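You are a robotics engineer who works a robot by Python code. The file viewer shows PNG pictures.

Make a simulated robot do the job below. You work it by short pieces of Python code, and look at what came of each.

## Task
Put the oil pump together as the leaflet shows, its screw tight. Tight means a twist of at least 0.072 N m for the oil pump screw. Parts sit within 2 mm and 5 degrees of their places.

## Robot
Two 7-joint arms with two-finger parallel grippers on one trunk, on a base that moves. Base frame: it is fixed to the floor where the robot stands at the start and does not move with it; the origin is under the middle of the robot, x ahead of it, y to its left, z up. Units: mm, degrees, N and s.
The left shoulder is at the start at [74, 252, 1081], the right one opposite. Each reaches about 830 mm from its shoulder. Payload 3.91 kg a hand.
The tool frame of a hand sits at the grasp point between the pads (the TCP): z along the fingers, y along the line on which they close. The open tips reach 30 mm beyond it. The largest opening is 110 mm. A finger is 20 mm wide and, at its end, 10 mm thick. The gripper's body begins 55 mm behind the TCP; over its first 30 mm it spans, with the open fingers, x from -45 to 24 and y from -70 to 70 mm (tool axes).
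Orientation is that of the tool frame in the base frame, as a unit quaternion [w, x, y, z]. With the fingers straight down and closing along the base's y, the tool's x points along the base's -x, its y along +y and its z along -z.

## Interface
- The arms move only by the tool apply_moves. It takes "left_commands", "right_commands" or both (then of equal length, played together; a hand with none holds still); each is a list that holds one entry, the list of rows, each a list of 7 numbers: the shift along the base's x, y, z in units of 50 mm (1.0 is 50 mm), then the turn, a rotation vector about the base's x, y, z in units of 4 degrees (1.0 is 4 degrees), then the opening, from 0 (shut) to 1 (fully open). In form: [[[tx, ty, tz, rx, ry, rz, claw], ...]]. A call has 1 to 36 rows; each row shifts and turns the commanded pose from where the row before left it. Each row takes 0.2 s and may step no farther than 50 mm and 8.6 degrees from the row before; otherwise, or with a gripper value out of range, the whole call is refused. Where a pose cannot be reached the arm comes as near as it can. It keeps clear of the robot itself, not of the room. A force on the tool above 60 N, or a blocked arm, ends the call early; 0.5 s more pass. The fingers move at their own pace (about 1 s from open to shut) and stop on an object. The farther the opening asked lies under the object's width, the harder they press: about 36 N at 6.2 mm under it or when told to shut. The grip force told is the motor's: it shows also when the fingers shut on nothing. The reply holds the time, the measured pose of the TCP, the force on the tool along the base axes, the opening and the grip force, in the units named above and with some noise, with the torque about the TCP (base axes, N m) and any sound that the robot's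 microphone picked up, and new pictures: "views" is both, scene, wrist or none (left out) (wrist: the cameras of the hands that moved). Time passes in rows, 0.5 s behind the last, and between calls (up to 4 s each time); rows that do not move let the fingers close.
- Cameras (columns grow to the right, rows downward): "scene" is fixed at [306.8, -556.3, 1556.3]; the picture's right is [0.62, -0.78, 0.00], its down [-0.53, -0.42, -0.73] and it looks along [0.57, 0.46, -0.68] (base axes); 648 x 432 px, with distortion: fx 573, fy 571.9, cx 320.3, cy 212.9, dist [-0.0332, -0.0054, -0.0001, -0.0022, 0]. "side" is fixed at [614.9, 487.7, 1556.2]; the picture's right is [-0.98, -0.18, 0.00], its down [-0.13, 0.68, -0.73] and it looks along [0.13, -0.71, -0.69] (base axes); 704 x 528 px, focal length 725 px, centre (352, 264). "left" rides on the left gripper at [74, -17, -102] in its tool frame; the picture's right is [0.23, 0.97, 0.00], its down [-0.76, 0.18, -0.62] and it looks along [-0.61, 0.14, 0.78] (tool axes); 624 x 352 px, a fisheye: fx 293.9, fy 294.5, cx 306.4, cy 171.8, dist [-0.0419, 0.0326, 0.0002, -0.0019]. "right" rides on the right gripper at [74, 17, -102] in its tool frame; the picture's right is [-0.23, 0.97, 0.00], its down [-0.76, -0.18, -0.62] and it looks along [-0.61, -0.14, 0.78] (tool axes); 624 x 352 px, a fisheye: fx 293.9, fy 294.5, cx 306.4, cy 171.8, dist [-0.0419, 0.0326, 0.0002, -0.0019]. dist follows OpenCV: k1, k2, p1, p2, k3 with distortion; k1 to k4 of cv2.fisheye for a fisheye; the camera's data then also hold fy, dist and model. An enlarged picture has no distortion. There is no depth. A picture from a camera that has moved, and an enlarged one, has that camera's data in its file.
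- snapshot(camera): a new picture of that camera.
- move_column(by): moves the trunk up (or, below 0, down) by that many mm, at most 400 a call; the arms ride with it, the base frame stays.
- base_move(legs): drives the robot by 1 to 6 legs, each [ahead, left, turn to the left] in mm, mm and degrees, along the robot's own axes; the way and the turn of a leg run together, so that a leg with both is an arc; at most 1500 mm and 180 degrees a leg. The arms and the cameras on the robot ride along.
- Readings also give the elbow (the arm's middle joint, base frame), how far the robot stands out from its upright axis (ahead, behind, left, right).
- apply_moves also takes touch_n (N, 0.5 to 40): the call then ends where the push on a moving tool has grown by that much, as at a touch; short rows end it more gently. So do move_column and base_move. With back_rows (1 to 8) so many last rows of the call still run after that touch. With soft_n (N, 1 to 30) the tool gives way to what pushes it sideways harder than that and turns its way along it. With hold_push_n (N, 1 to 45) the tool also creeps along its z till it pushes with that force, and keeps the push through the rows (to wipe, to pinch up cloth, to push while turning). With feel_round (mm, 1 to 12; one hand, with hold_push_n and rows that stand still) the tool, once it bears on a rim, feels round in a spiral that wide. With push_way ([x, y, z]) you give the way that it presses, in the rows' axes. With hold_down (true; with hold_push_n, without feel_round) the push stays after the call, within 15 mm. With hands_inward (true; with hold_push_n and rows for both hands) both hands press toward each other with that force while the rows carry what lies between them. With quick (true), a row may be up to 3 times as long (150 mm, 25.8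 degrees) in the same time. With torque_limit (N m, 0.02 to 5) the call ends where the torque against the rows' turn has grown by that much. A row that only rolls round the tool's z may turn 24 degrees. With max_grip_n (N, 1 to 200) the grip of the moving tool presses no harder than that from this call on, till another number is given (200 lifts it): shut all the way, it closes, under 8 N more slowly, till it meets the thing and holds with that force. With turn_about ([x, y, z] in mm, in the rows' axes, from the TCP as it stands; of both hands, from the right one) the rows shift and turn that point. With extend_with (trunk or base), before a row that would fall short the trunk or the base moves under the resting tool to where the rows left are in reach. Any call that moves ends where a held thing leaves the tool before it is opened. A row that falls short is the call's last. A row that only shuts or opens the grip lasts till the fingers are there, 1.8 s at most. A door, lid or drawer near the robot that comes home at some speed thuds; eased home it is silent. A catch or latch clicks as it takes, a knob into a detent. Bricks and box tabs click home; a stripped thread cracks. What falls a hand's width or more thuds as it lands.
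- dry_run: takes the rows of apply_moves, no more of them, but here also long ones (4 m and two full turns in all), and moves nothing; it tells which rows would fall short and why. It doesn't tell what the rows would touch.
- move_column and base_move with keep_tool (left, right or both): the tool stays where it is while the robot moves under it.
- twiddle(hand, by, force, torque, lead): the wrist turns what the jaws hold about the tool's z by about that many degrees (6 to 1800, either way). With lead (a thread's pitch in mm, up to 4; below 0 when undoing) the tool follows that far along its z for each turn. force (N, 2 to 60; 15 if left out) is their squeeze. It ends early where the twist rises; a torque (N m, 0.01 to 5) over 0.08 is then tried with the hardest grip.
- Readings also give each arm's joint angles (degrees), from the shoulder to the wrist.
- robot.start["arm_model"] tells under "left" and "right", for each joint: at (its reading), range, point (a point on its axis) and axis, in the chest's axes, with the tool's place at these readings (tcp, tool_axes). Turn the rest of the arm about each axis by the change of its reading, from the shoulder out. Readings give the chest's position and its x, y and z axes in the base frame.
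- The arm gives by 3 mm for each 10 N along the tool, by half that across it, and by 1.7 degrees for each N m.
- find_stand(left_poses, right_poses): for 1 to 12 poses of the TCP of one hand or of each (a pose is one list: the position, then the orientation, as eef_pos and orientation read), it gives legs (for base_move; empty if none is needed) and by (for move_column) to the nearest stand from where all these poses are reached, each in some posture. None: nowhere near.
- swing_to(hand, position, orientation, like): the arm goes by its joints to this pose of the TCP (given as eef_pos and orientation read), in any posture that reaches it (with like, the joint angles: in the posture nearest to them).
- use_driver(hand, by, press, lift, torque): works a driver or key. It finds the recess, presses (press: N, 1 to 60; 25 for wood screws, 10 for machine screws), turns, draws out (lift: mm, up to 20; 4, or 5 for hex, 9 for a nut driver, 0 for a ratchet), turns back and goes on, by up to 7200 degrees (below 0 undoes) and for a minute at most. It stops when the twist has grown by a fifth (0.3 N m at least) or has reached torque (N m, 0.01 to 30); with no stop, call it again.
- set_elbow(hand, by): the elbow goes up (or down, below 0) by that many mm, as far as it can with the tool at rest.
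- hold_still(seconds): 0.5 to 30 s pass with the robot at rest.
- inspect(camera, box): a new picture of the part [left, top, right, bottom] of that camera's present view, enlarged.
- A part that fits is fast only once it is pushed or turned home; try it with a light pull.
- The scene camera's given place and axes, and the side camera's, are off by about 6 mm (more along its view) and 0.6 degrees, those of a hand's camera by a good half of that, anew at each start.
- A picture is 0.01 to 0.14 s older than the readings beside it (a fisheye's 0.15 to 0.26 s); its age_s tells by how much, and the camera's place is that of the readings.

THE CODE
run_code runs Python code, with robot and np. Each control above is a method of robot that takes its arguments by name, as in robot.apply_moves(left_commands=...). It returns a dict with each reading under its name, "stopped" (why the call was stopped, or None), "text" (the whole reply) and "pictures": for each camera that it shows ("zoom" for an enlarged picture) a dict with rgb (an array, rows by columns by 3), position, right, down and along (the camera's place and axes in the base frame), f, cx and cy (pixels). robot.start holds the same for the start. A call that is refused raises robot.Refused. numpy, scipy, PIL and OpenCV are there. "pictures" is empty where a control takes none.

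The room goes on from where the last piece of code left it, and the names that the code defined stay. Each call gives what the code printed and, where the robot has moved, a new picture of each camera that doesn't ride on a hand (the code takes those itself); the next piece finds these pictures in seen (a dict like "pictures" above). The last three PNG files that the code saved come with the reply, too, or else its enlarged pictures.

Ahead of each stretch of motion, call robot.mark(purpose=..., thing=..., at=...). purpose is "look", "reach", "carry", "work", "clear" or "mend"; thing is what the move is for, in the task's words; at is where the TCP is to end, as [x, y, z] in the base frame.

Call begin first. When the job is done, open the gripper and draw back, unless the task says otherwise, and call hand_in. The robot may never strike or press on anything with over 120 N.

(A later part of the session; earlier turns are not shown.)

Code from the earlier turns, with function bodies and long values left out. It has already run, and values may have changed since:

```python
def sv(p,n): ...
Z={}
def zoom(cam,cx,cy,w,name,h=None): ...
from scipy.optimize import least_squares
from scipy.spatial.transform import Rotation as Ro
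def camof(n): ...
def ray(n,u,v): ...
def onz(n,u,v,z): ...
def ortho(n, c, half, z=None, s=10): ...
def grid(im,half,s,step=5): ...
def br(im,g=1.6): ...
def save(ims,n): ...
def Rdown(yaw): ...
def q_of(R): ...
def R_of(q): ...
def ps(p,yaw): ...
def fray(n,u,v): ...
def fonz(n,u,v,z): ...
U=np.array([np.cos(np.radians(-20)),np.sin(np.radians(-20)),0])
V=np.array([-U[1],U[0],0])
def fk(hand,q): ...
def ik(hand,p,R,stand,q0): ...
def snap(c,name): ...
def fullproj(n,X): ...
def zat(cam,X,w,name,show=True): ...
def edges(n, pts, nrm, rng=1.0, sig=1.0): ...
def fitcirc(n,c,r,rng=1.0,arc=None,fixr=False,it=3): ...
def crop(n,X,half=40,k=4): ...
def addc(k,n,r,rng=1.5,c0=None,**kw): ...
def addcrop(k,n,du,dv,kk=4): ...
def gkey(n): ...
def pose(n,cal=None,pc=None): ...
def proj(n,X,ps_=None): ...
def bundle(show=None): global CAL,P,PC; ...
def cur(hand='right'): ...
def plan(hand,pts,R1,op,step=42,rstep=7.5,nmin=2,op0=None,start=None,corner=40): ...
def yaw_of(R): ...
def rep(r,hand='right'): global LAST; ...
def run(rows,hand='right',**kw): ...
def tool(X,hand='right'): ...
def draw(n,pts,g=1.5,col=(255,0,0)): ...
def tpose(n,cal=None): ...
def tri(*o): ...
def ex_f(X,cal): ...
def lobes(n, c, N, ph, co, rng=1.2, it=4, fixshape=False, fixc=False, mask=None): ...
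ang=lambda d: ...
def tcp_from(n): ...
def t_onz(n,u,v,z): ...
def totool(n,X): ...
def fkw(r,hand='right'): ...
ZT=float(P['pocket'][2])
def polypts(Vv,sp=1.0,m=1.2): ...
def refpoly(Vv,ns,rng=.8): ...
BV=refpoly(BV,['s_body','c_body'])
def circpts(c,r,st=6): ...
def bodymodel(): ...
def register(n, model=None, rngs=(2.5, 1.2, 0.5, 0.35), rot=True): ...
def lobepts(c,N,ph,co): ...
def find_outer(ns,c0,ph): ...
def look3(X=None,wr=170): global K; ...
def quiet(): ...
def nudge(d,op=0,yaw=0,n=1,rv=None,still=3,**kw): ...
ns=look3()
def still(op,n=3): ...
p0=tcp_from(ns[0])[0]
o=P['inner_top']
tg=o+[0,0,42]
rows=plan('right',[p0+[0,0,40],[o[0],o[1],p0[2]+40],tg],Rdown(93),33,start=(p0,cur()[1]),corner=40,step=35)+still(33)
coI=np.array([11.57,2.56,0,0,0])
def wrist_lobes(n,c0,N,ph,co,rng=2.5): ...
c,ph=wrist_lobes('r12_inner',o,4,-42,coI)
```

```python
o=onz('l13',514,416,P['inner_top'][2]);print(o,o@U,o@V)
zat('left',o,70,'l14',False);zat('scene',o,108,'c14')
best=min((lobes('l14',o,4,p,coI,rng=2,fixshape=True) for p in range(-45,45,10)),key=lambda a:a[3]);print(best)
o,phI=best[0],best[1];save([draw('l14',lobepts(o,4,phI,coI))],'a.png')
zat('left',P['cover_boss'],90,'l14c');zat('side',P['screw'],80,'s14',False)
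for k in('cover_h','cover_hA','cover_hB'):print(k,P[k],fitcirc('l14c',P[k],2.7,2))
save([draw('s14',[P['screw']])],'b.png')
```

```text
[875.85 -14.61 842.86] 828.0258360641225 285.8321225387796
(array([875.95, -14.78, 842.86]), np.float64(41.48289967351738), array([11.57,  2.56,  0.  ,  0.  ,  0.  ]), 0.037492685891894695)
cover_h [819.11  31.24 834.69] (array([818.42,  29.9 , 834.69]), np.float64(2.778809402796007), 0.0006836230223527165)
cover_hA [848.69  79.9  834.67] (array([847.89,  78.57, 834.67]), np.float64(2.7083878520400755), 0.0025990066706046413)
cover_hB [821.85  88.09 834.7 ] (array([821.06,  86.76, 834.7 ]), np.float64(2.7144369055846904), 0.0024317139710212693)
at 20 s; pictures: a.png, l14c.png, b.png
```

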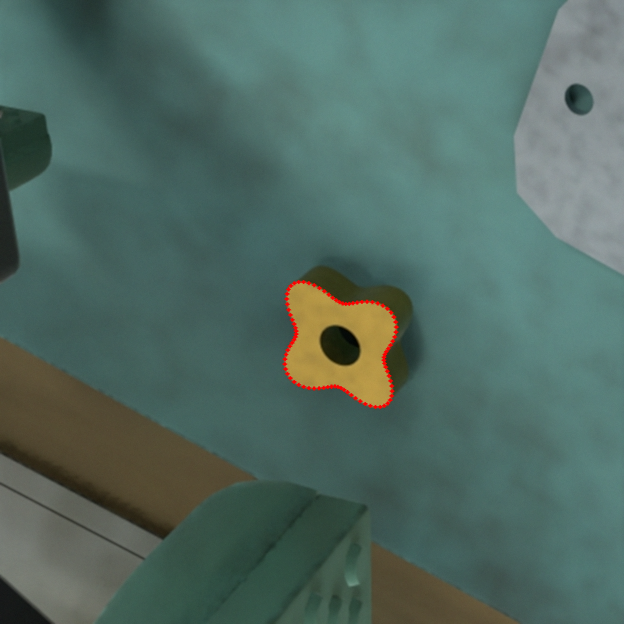

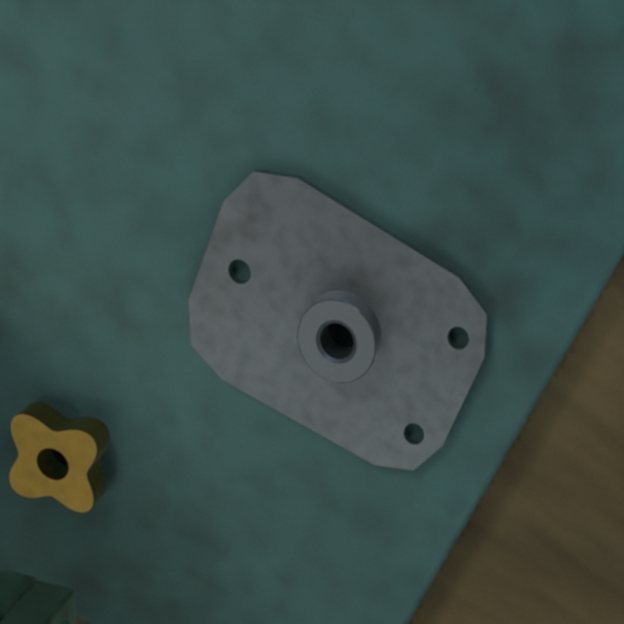

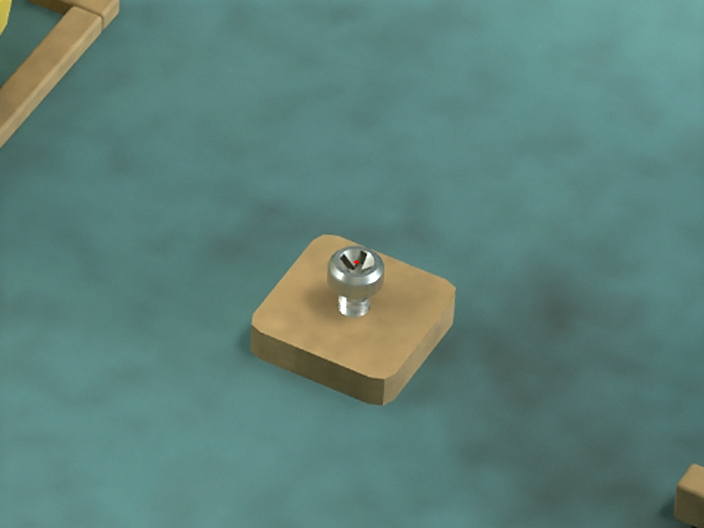

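```python
o=o+[.75,1.33,0];IN=o.copy();p0=tcp_from('r12_inner')[0];tg=o+[0,0,42]
rows=plan('right',[(p0+tg)/2+[0,0,20],tg],Rdown(86.5),33,start=(p0,cur()[1]),corner=40,nmin=6)+still(33)
lp=cur('left')[0];lrows=plan('left',[lp+[0,130,0]],None,110,nmin=6)+still(110)
print(len(rows),len(lrows),robot.dry_run(right_commands=[rows],left_commands=[lrows])['text'])
robot.mark(purpose='reach',thing='inner rotor',at=[float(o[0]),float(o[1]),float(o[2]+25)])
r=run(rows,left_commands=[lrows]);print(r['left_eef_pos'],r['left_elbow'])
zat('right',o,120,'r15_inner');print(tcp_from('r15_inner')[0])
c,ph=wrist_lobes('r15_inner',o,4,phI,coI)
```

```text
9 9 every row is in reach
t 21.4 pos [878.5 -14.2 886.4] yaw 86.51 lean [-0.16  0.17] F [-0.3, -0.5, 0.1] T [0.01, -0.02, 0.02] w 33.0 g 0.0 stop None
  > left_mean force: [-0.08, 0.26, 0.11]
  > right_mean force: [0.31, -0.04, 0.08]
  > left joints allow a turn about the tool's z of: [50.0, -300.0]
  > right joints allow a turn about the tool's z of: [200.0, -140.0]
[787.9, 262.1, 1153.7] [625.3, 492.4, 1219.5]
[878.06 -14.28 885.63]
r15_inner centre [877.88 -11.68 839.04] phase 36.81 size [11.28  2.43] e 0.187 in tool [-2.51  0.31 46.6 ]
at 21 s; pictures: scene, side, r15_inner.png
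```

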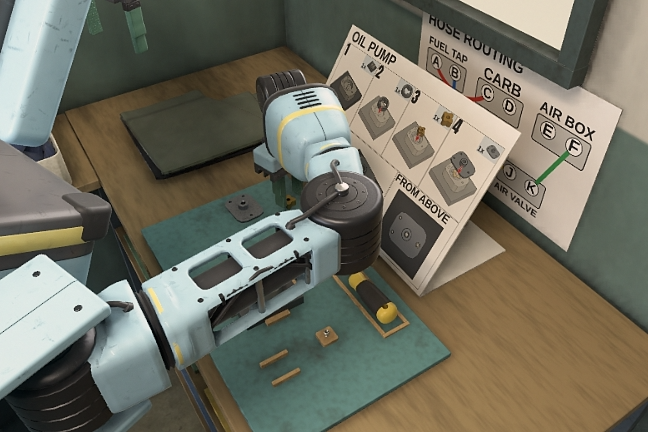

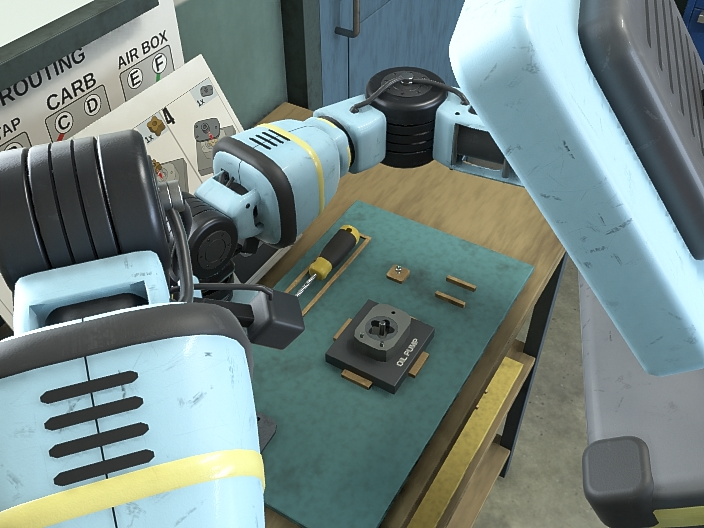

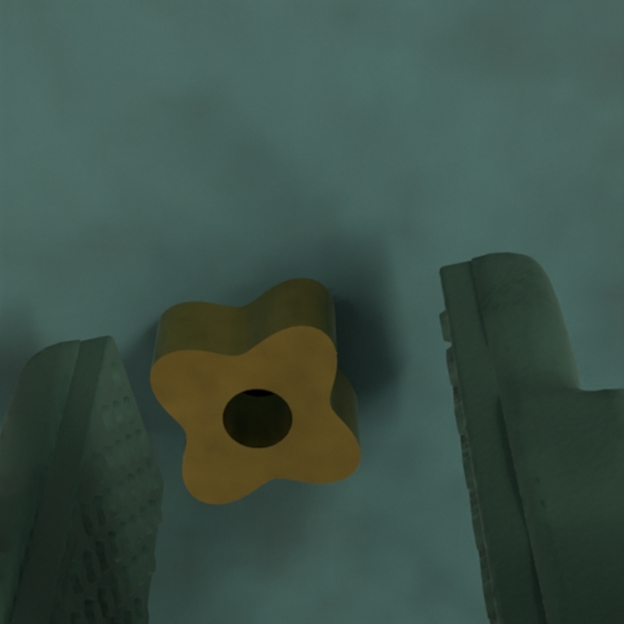

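```python
o=onz('r15_inner',257,418,IN[2]);print(o)
zat('right',o,120,'r16_inner')
best=min((lobes('r16_inner',o,4,p,coI,rng=2,fixshape=True) for p in range(0,90,10)),key=lambda a:a[3]);print(best)
c,ph=wrist_lobes('r15_inner',o,4,best[1],coI)
c,ph=wrist_lobes('r16_inner',o,4,best[1],coI);print(tcp_from('r16_inner')[0])
zat('left',o,70,'l16');print(lobes('l16',o,4,ph,coI,rng=3,fixshape=True))
```

```text
[885.99  -3.42 842.86]
(array([886.  ,  -3.3 , 842.86]), np.float64(41.85860285380583), array([11.57,  2.56,  0.  ,  0.  ,  0.  ]), 0.02403000115156395)
r15_inner centre [886.06  -3.22 842.63] phase 41.86 size [11.55  2.58] e 0.023 in tool [-11.47  -7.33  43.02]
r16_inner centre [886.02  -3.25 842.77] phase 41.86 size [11.56  2.58] e 0.014 in tool [-11.43  -7.28  42.88]
[878.06 -14.28 885.63]
(array([885.19,  -2.67, 842.86]), np.float64(41.95880144611462), array([11.57,  2.56,  0.  ,  0.  ,  0.  ]), 0.05085421493334508)
at 21 s; pictures: r16_inner.png, l16.png
```

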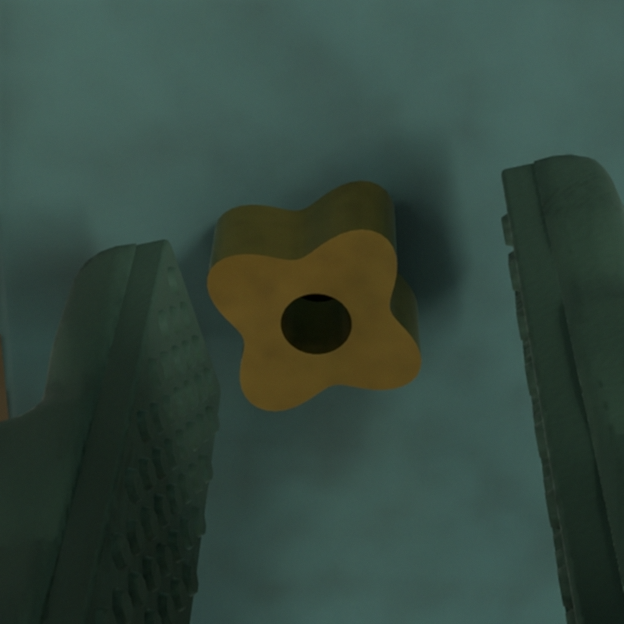

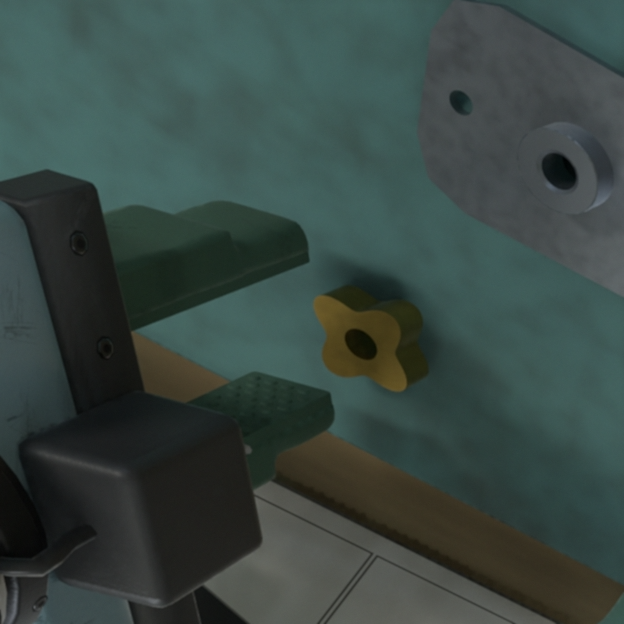

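```python
IN=c.copy();p0=tcp_from('r16_inner')[0];tg=c+[0,0,36]
robot.mark(purpose='reach',thing='inner rotor',at=[float(c[0]),float(c[1]),float(c[2]+25)])
r=run(plan('right',[tg],Rdown(86.85),33,start=(p0,cur()[1]),nmin=3)+still(33))
zat('right',IN,120,'r17_inner');print(tcp_from('r17_inner')[0])
c,ph=wrist_lobes('r17_inner',IN,4,ph,coI)
```

```text
t 22.7 pos [886.8  -4.6 879.4] yaw 87.08 lean [ 0.16 -0.17] F [-0.6, -0.2, 0.5] T [-0.05, -0.03, 0.0] w 33.0 g 0.1 stop None
  > left_mean force: [0.24, -0.03, -0.03]
  > right_mean force: [-0.02, -0.26, 0.46]
  > right joints allow a turn about the tool's z of: [200.0, -140.0]
[886.4   -4.42 879.37]
r17_inner centre [885.6   -2.76 843.55] phase 41.75 size [11.63  2.59] e 0.013 in tool [-1.75  0.97 35.81]
at 23 s; pictures: scene, side, r17_inner.png
```

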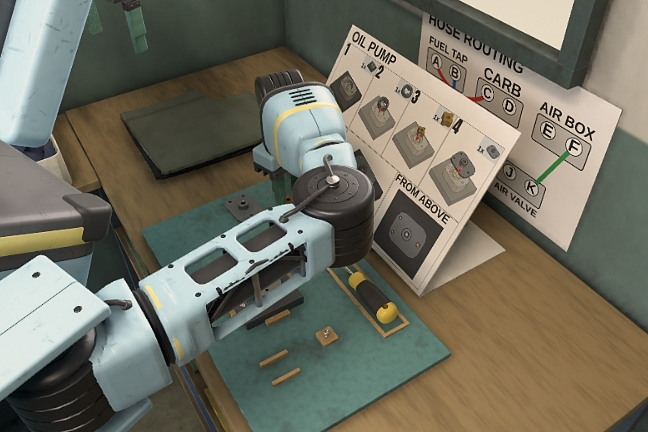

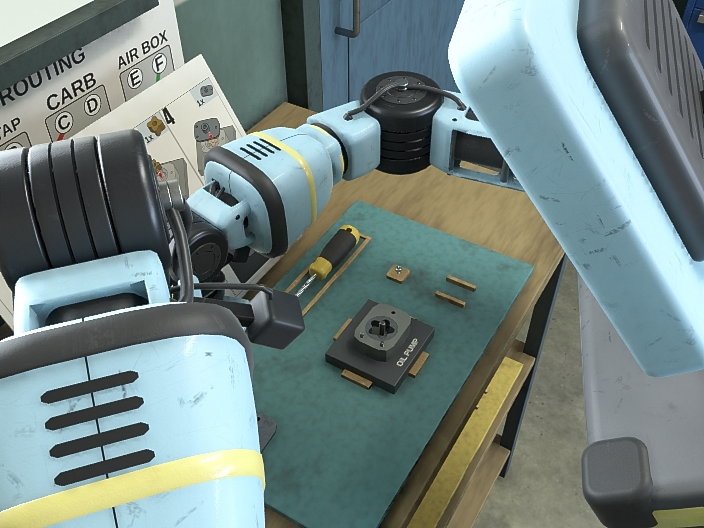

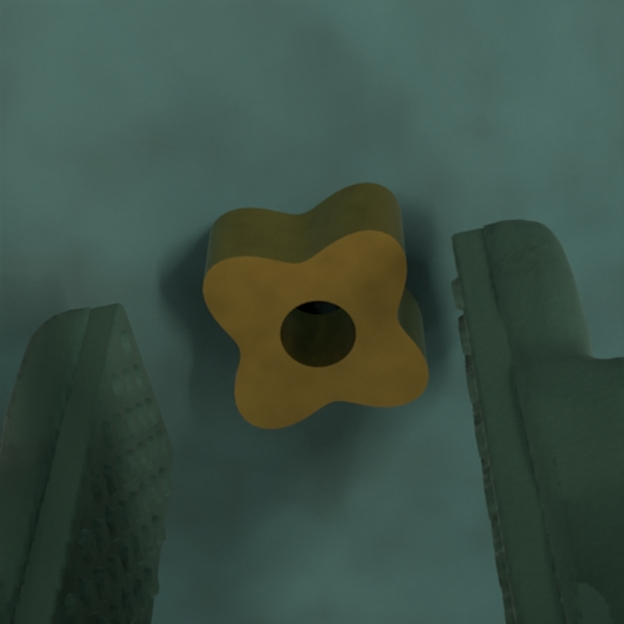

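```python
d=cur()[1].apply(totool('r17_inner',c)-[0,0,24.7])
r=run([[*map(float,d*f/50),0,0,0,33/110] for f in(.3,.45,.25)]+still(33,1)+still(0,1))
zat('right',IN,110,'r18_inner');print(tcp_from('r18_inner')[0])
c,ph=wrist_lobes('r18_inner',IN,4,ph,coI)
```

```text
t 24.1 pos [885.9  -1.9 868.3] yaw 87.08 lean [ 0.08 -0.08] F [0.6, -1.2, -0.3] T [-0.02, 0.01, 0.01] w 21.5 g 36.2 stop None
  > left_mean force: [0.01, 0.25, -0.2]
  > right_mean force: [0.15, 0.0, 0.22]
  > right joints allow a turn about the tool's z of: [200.0, -140.0]
[885.59  -2.67 868.92]
r18_inner centre [885.7   -3.51 844.36] phase 41.93 size [11.71  2.61] e 0.013 in tool [ 0.78 -0.09 24.56]
at 24 s; pictures: scene, side, r18_inner.png
```

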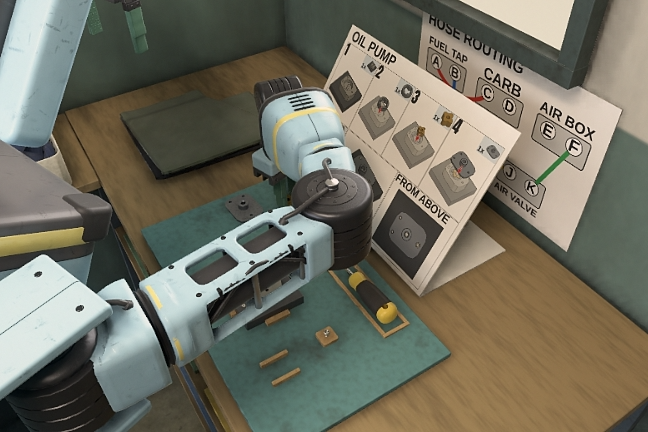

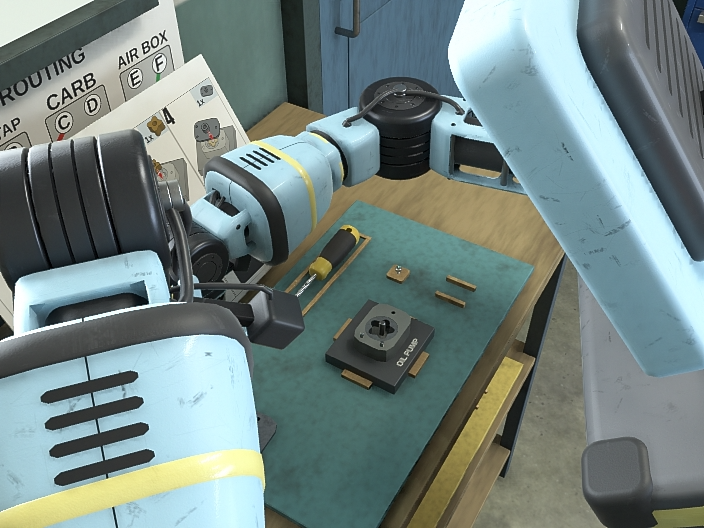

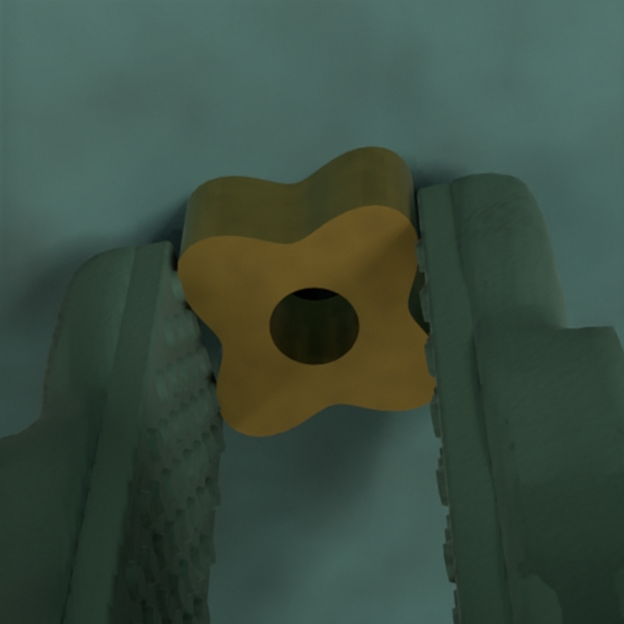

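```python
HT=totool('r18_inner',c);R1=Rdown(114.75);SH=P['shaft_top'];tg=SH+[0,0,16]-R1.apply(HT)
p0=tcp_from('r18_inner')[0]-[0,0,c[2]-842.86]
rows=plan('right',[p0+[0,0,82],[tg[0],tg[1],p0[2]+82],tg],R1,0,start=(p0,cur()[1]),corner=45)+still(0)
print(len(rows),tg,robot.dry_run(right_commands=[rows])['text'])
robot.mark(purpose='carry',thing='inner rotor',at=[float(tg[0]),float(tg[1]),float(ZT+30.5)])
r=run(rows);ns=look3();print(tcp_from(ns[0])[0])
def fromtool(n,X):
    o,R=pose(n);ot,Rt=tpose(n);return o+R@(Rt.T@(np.asarray(X)-ot))
def find_inner(ns):
    c,ph=wrist_lobes(ns[0],fromtool(ns[0],HT),4,69.6,coI,rng=1)
    c2,p2,_,e=lobes(ns[1],c,4,ph,coI,rng=1,fixshape=True);X,er=tri((ns[0],*proj(ns[0],c)),(ns[1],*proj(ns[1],c2)))
    print('wrist off',c-SH,'tri off',X-SH,er,'phase',ph,p2,e);return X
c=find_inner(ns);sv(Z[ns[0]],'a.png');sv(Z[ns[1]],'b.png')
```

```text
14 [ 692.74 -105.93  920.83] every row is in reach
t 27.0 pos [ 693.7 -108.1  922.8] yaw 114.65 lean [0.32 0.07] F [0.0, -0.9, -1.0] T [-0.02, 0.04, -0.03] w 21.5 g 35.8 stop None
  > left_mean force: [-0.13, 0.38, 0.04]
  > right_mean force: [0.41, -0.07, -0.05]
  > right joints allow a turn about the tool's z of: [200.0, -140.0]
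r12_body (array([-1.05,  0.37, -0.89]), array([ 0.27, -0.02,  0.02]), 232, 384)
s12_body (array([ 0.06,  0.01, -0.03]), array([ 0., -0.,  0.]), 195, 384)
[ 692.46 -105.54  922.18]
r12_body centre [ 693.02 -106.23  897.77] phase 69.43 size [11.58  2.6 ] e 0.045 in tool [ 0.9  -0.07 24.41]
wrist off [-0.12  0.37 17.5 ] tri off [ 0.01  0.37 17.52] [0.13, 0.13] phase 69.43394293102114 69.783712044207 0.08493635624371709
at 27 s; pictures: scene, side, a.png, b.png
```

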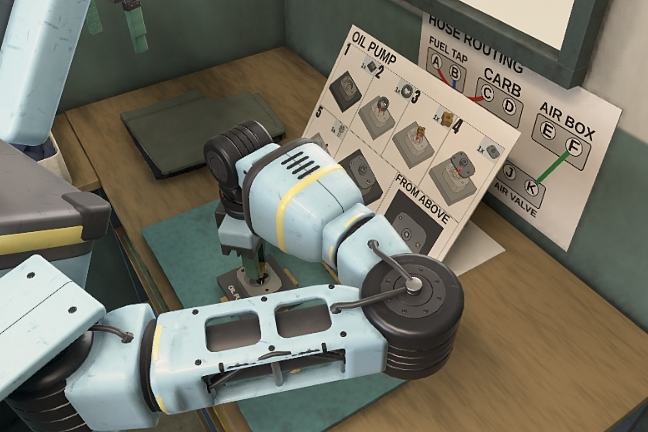

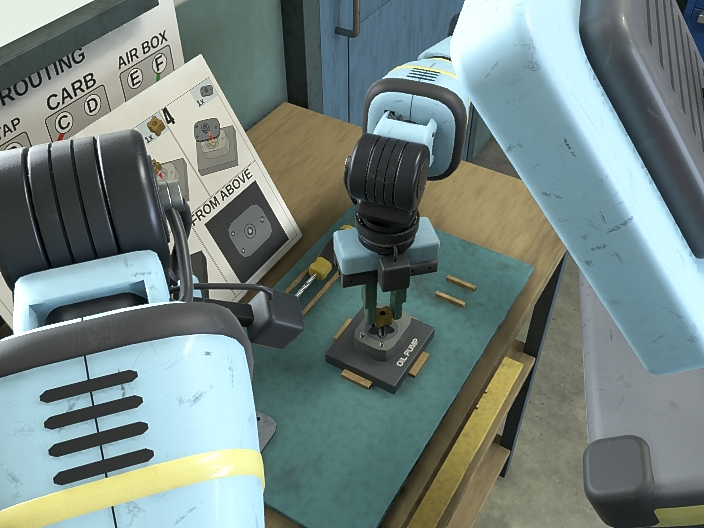

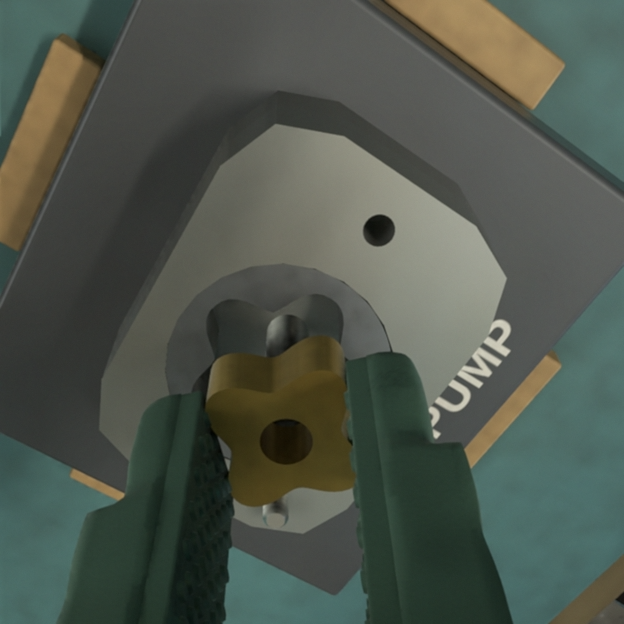

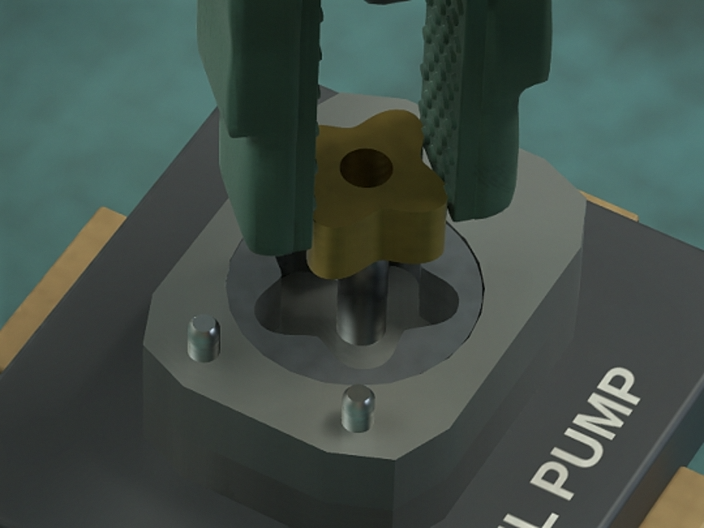

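```python
z0=cur()[0][2]
rows=[[0,-.37/50,-3/50,0,0,0,0]]+[[0,0,-1.65/50,0,0,0,0]]*10+still(0)
r=run(rows,touch_n=4);ns=look3();print(tcp_from(ns[0])[0]);c=find_inner(ns);print(c[2]-ZT);sv(Z[ns[0]],'a.png');sv(Z[ns[1]],'b.png')
```

```text
t 28.5 pos [ 693.1 -107.   916. ] yaw 114.65 lean [0.32 0.07] F [-0.2, -0.2, 0.5] T [0.01, -0.03, -0.02] w 21.5 g 35.9 stop stopped in row 5 (right hand): the force on the tool changed by as much as was asked; the commanded pose now lies on the row's line, as far along as the tool got
  > right joints allow a turn about the tool's z of: [200.0, -140.0]
  > stopped in row 5 (right hand): the force on the tool changed by as much as was asked; the commanded pose now lies on the row's line, as far along as the tool got
r13_body (array([ 0.12,  0.96, -1.52]), array([ 0.25, -0.03,  0.09]), 228, 384)
s13_body (array([ 0.06,  0.  , -0.03]), array([ 0., -0.,  0.]), 191, 384)
[ 692.   -105.49  914.69]
r13_body centre [ 692.58 -106.25  890.4 ] phase 69.46 size [11.59  2.59] e 0.041 in tool [ 0.94 -0.03 24.3 ]
wrist off [-0.56  0.35 10.14] tri off [-0.56  0.24 10.32] [0.02, 0.02] phase 69.45640730958458 69.98527968503184 0.07664783049060997
18.900622222965467
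at 29 s; pictures: scene, side, a.png, b.png
```

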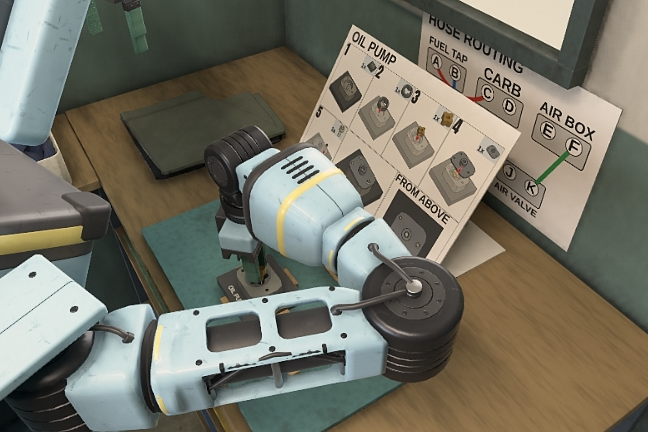

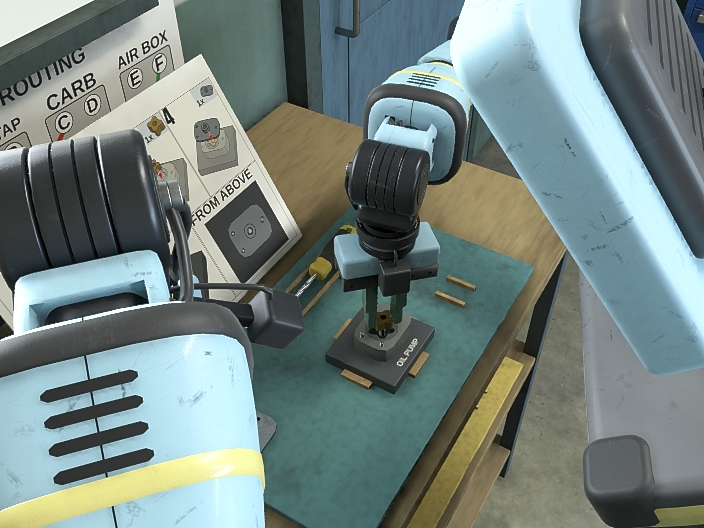

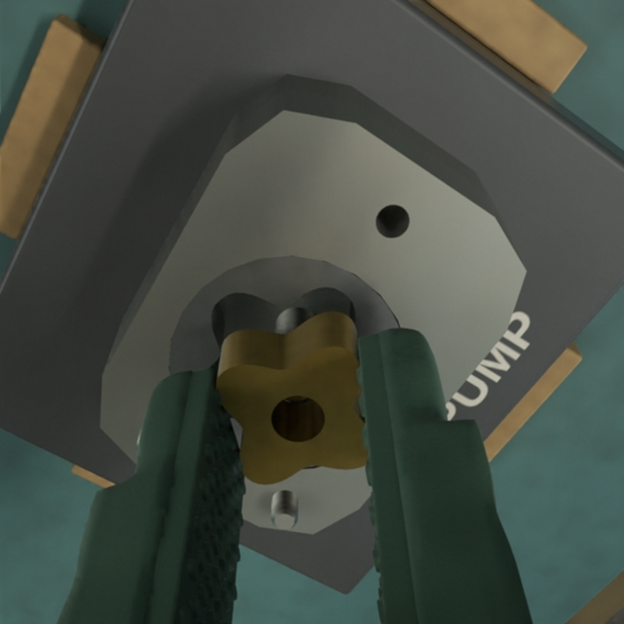

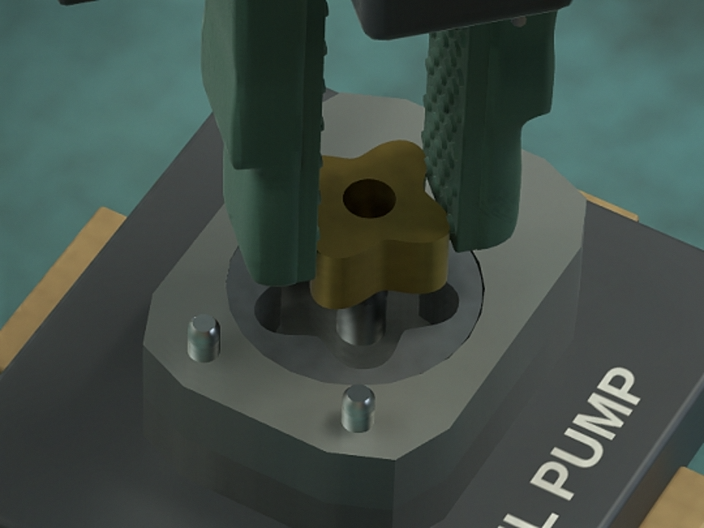

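```python
rows=[[.55/50,-.25/50,-.5/50,0,0,0,0]]+[[0,0,-1.5/50,0,0,0,0]]*8+still(0)
r=run(rows,touch_n=7);ns=look3();print(tcp_from(ns[0])[0]);c=find_inner(ns);print(c[2]-ZT);sv(Z[ns[0]],'a.png');sv(Z[ns[1]],'b.png')
```

```text
t 31.1 pos [ 693.5 -107.2  904.2] yaw 114.65 lean [0.32 0.07] F [0.4, -1.4, -0.1] T [0.0, 0.01, 0.02] w 21.5 g 36.2 stop None
  > left_mean force: [-0.18, 0.39, -0.01]
  > right_mean force: [0.17, 0.14, -0.27]
  > right joints allow a turn about the tool's z of: [200.0, -130.0]
r14_body (array([ 0.4 ,  0.78, -1.04]), array([ 0.18,  0.  , -0.01]), 245, 384)
s14_body (array([ 0.07,  0.  , -0.01]), array([ 0., -0.,  0.]), 209, 384)
[ 692.41 -105.62  902.53]
r14_body centre [ 692.98 -106.54  878.49] phase 69.57 size [11.62  2.56] e 0.026 in tool [ 1.12  0.01 24.04]
wrist off [-0.17  0.05 -1.77] tri off [-0.16  0.14 -1.91] [0.02, 0.02] phase 69.56804785349927 69.53237523003605 0.06337592366355338
6.671312387696844
at 31 s; pictures: scene, side, a.png, b.png
```

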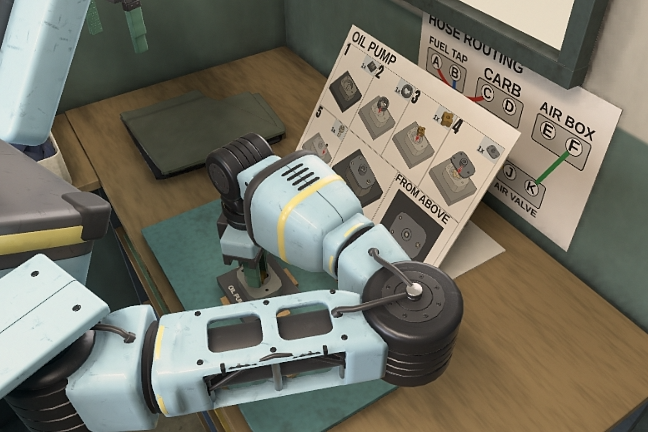

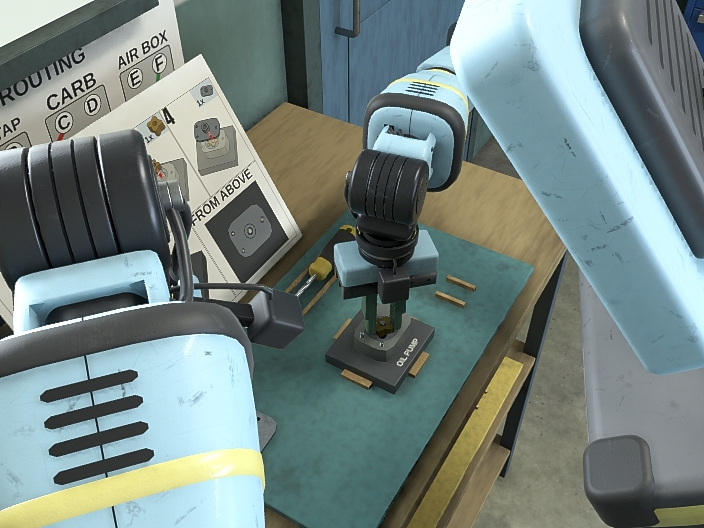

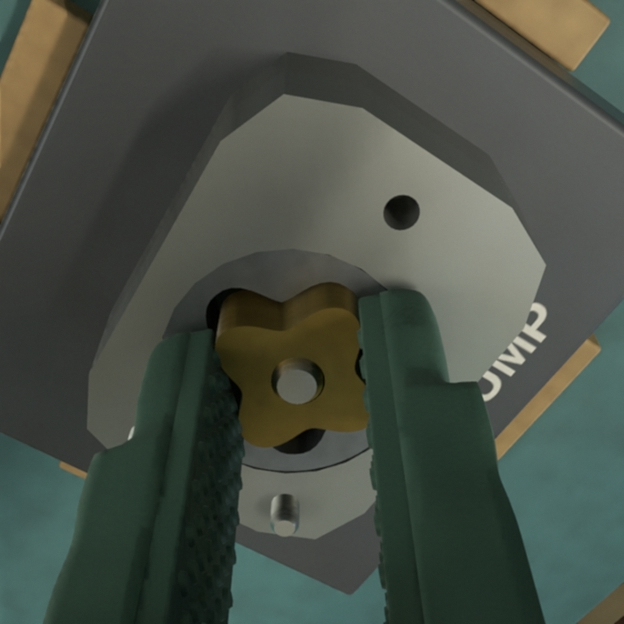

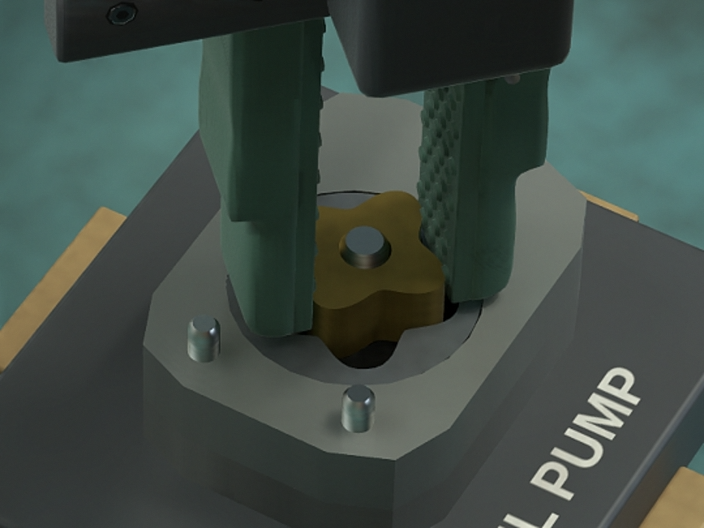

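```python
robot.mark(purpose='clear',thing='inner rotor',at=[float(a) for a in cur()[0]])
r=run(still(27,3));ns=look3();print(tcp_from(ns[0])[0])
c,ph=wrist_lobes(ns[0],[SH[0],SH[1],ZT-.3],4,69.6,coI,rng=.6);print(c-[SH[0],SH[1],ZT]);sv(Z[ns[0]],'a.png');sv(Z[ns[1]],'b.png')
zat('scene',P['cover_boss'],80,'c19')
for k in('cover_h','cover_hA','cover_hB'):print(k,P[k],fitcirc('c19',P[k],2.7,2))
```

```text
t 32.1 pos [ 693.5 -107.1  904.3] yaw 114.65 lean [0.32 0.07] F [-0.4, -0.1, 0.4] T [-0.01, -0.02, 0.02] w 27.1 g 0.0 stop None
  > left_mean force: [0.04, -0.07, -0.08]
  > right_mean force: [-0.29, -0.11, 0.09]
  > right joints allow a turn about the tool's z of: [200.0, -130.0]
r15_body (array([ 0.58,  0.75, -1.02]), array([ 0.18,  0.01, -0.01]), 257, 384)
s15_body (array([ 0.07,  0.01, -0.01]), array([ 0., -0., -0.]), 226, 384)
[ 692.59 -105.55  902.55]
r15_body centre [ 693.04 -106.58  871.61] phase 69.48 size [11.59  2.58] e 0.014 in tool [ 1.19  0.19 30.95]
[-0.11  0.01 -0.08]
cover_h [819.11  31.24 834.69] (array([820.36,  30.32, 834.69]), np.float64(2.280567813989636), 0.12616058329274585)
cover_hA [848.69  79.9  834.67] (array([847.92,  81.16, 834.67]), np.float64(3.0577531456744267), 0.13219195006426826)
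cover_hB [821.85  88.09 834.7 ] (array([822.89,  88.72, 834.7 ]), np.float64(2.6122007887993273), 0.5311266736725109)
at 32 s; pictures: scene, side, a.png, b.png, c19.png
```

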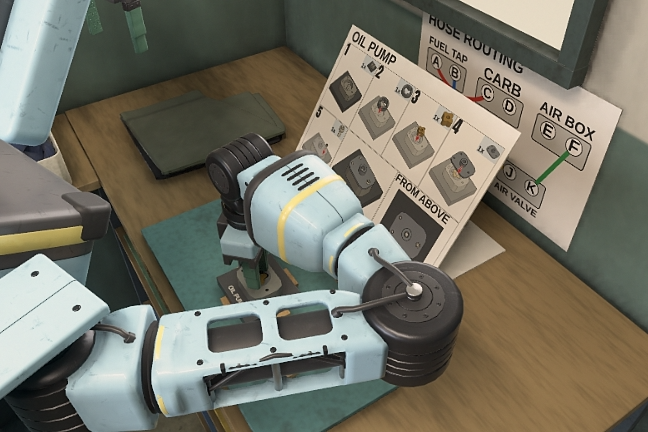

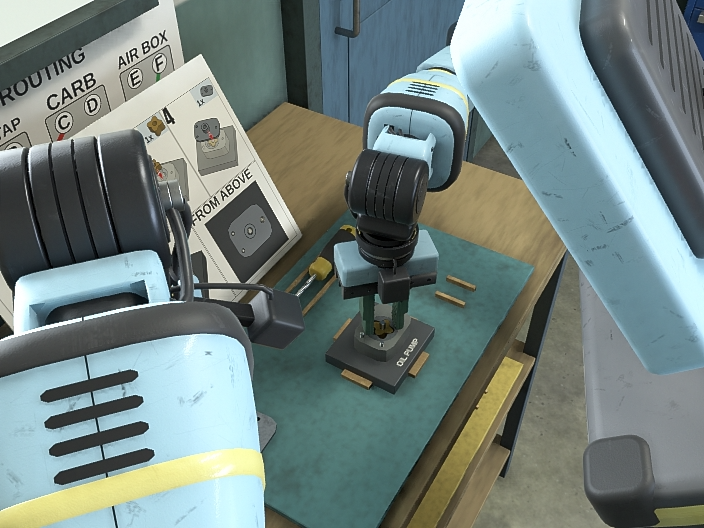

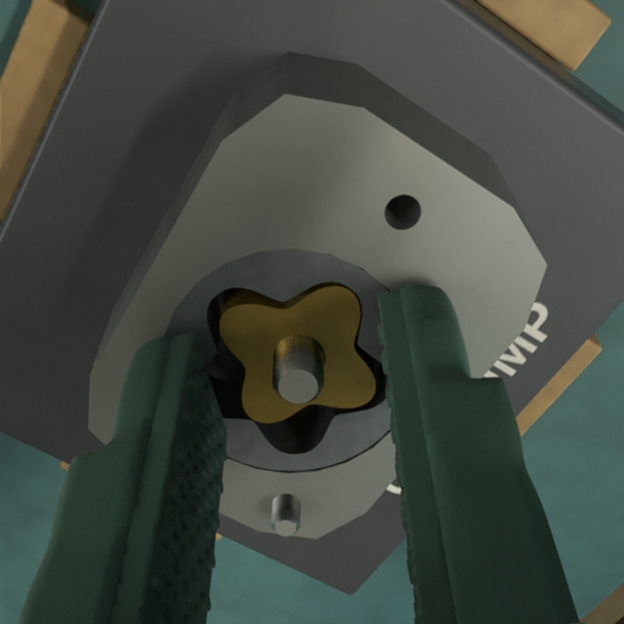

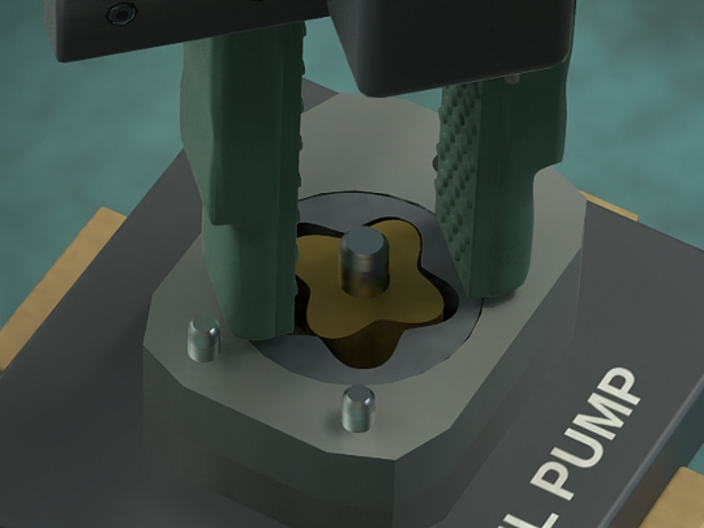

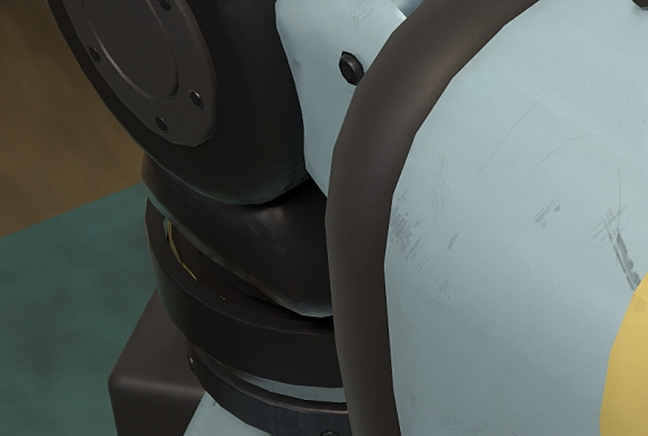

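```python
zat('left',P['cover_boss'],90,'l19',False)
chk=[fitcirc('l19',P[k],2.7,2) for k in('cover_h','cover_hA','cover_hB')];print(chk)
A=np.array([P[k][:2] for k in('pinA_top','pinB_top','hole','shaft_top')]);B=np.array([P[k][:2] for k in('cover_hA','cover_hB','cover_h','cover_boss')])
a=(A-A.mean(0))@[1,1j];b=(B-B.mean(0))@[1,1j];rot=np.angle((a.conj()*b).sum());print('cover turn vs body',np.degrees(rot),abs(a*np.exp(1j*rot)-b))
Rc=Ro.from_euler('z',rot);ZC=P['cover_h'][2];cB=np.r_[B.mean(0),ZC];cA=np.r_[A.mean(0),ZT]
CV=refpoly(Rc.apply(BV-cA)+cB,['s_cover','c_cover']);print(np.abs(CV-(Rc.apply(BV-cA)+cB)).max())
L=[polypts(CV)[:2]]+[circpts(P[k],2.73,12) for k in('cover_h','cover_hA','cover_hB')]
# cover model, placed as it must end on the body (top face 4 mm above the body)
CM=(Rc.inv().apply(np.vstack([l[0] for l in L])-cB)+cA+[0,0,4],Rc.inv().apply(np.vstack([l[1] for l in L])))
C0=np.array([SH[0],SH[1],ZT+4])
def cplace(x):
    Rr=Ro.from_rotvec(np.radians(x[3:]));return Rr.apply(CM[0]-C0)+C0+x[:3],Rr.apply(CM[1])
def find_cover(ns,x,rngs=(2.5,1.2,.5,.35),tiltw=.5):
    x=np.array(x,float)
    for rng in rngs:
        A_,N_=cplace(x);obs=[]
        for n in ns:
            t,w=edges(n,A_,N_,rng);m=w>.25*np.median(w[w>0]);p=Z[n];o,R=pose(n);uv=proj(n,(A_+t[:,None]*N_)[m]);obs.append((m,o,np.c_[(uv-[p['cx'],p['cy']])/p['f'],np.ones(len(uv))]@R.T))
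        def res(x):
            A_,N_=cplace(x);nz=Ro.from_rotvec(np.radians(x[3:])).apply([0,0,1]);r=[x[3:5]*tiltw]
            for m,o,D in obs: X=o+D*(((A_[m]-o)@nz)/(D@nz))[:,None];r.append(((X-A_[m])*N_[m]).sum(1))
            return np.concatenate(r)
        s=least_squares(res,x,loss='cauchy',f_scale=rng/6);x=s.x
    print('cover',x,int((abs(s.fun)<.1).sum()),len(s.fun),'in tool',totool(ns[0],C0+x[:3]) if ns[0][0]=='r' else '');return x
xc=np.r_[Rc.apply(C0-[0,0,4]-cA)+cB-C0,0,0,np.degrees(rot)]
if all(np.linalg.norm(c_[0]-P[k])<2.5 and c_[2]<.05 for c_,k in zip(chk,('cover_h','cover_hA','cover_hB'))):
    p0=tcp_from(ns[0])[0];o=P['cover_boss'];tg=o+[0,0,40]
    rows=plan('right',[p0+[0,0,42],[o[0],o[1],p0[2]+42],tg],Rdown(93),31,start=(p0,cur()[1]),corner=25,step=38)+still(31)
    for rw in rows[:3]: rw[6]=27/110
    print(len(rows),tg,robot.dry_run(right_commands=[rows])['text'])
    robot.mark(purpose='reach',thing='cover',at=[float(o[0]),float(o[1]),float(o[2]+22)])
    r=run(rows);zat('right',o,190,'r20_cover');print(tcp_from('r20_cover')[0]);x=find_cover(['r20_cover'],xc);save([draw('r20_cover',cplace(x)[0][::2])],'r20_cover.png')
```

```text
[(array([818.21,  29.45, 834.69]), np.float64(2.7539365210264934), 0.002368541320335156), (array([847.75,  78.1 , 834.67]), np.float64(2.6766532592976144), 0.011328389197262806), (array([820.9 ,  86.27, 834.7 ]), np.float64(2.6934863764668115), 0.013065094234777058)]
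cover turn vs body 3.428355625418347 [0.09 0.09 0.01 0.16]
0.18596415088626728
15 [827.41  58.34 884.58] every row is in reach
t 35.2 pos [827.7  57.3 886. ] yaw 92.92 lean [-0.49  0.15] F [-0.7, -0.2, -0.8] T [0.02, 0.0, -0.03] w 31.3 g 0.1 stop None
  > left_mean force: [-0.08, -0.06, 0.07]
  > right_mean force: [0.2, 0.25, -0.02]
  > right joints allow a turn about the tool's z of: [190.0, -150.0]
[826.55  57.6  885.52]
cover [133.55 163.32 -39.47  -0.23   0.05   3.45] 204 225 in tool [ 0.96 -0.38 49.31]
at 35 s; pictures: scene, side, r20_cover.png
```

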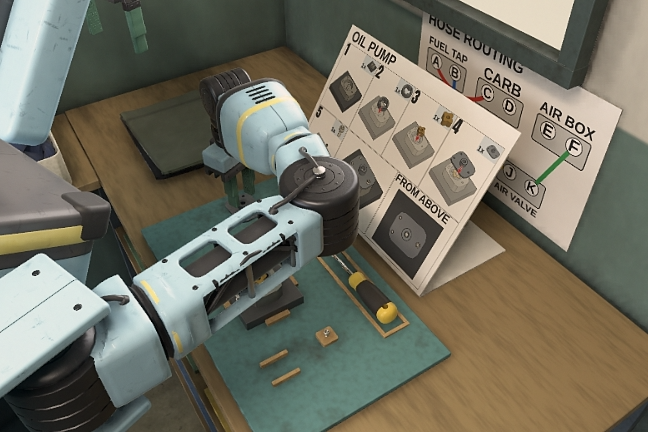

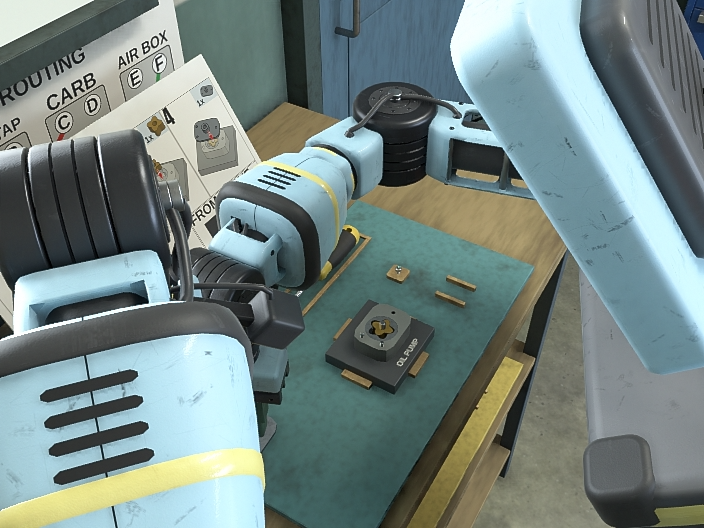

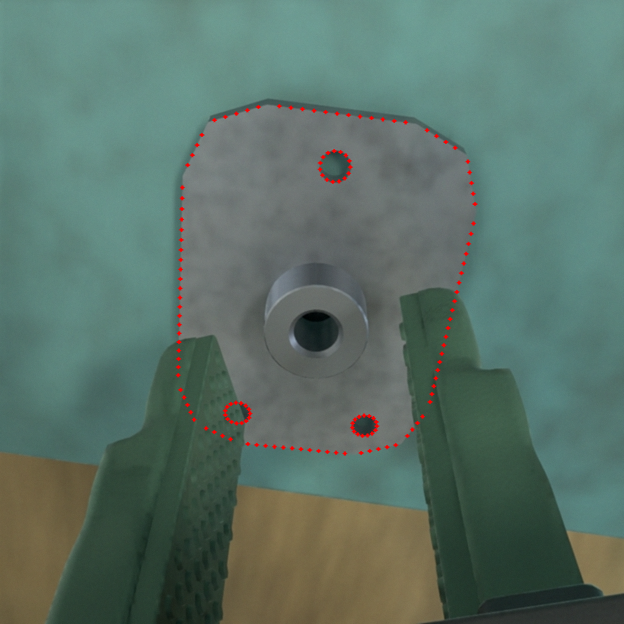

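```python
d=cur()[1].apply(totool('r20_cover',C0+x[:3])-[0,0,32]);rv=np.array([-.15,-.4,0])
r=run([[*map(float,d*f/50),*map(float,rv*f/4),31/110] for f in(.3,.45,.25)]+still(31,1)+still(0,1))
zat('right',P['cover_boss'],200,'r21_cover',False);print(tcp_from('r21_cover')[0]);x=find_cover(['r21_cover'],x);save([draw('r21_cover',cplace(x)[0][::2])],'a.png')
```

```text
t 36.7 pos [828.5  55.  867.1] yaw 93.08 lean [0.32 0.01] F [0.1, 0.2, -0.4] T [0.0, -0.03, 0.02] w 19.0 g 36.1 stop None
  > left_mean force: [-0.26, 0.09, -0.14]
  > right_mean force: [-0.09, 0.15, 0.31]
  > right joints allow a turn about the tool's z of: [190.0, -150.0]
[826.94  55.47 866.53]
cover [133.96 163.01 -40.3   -0.16   0.09   3.47] 181 201 in tool [-0.92 -0.06 31.16]
at 37 s; pictures: scene, side, a.png
```

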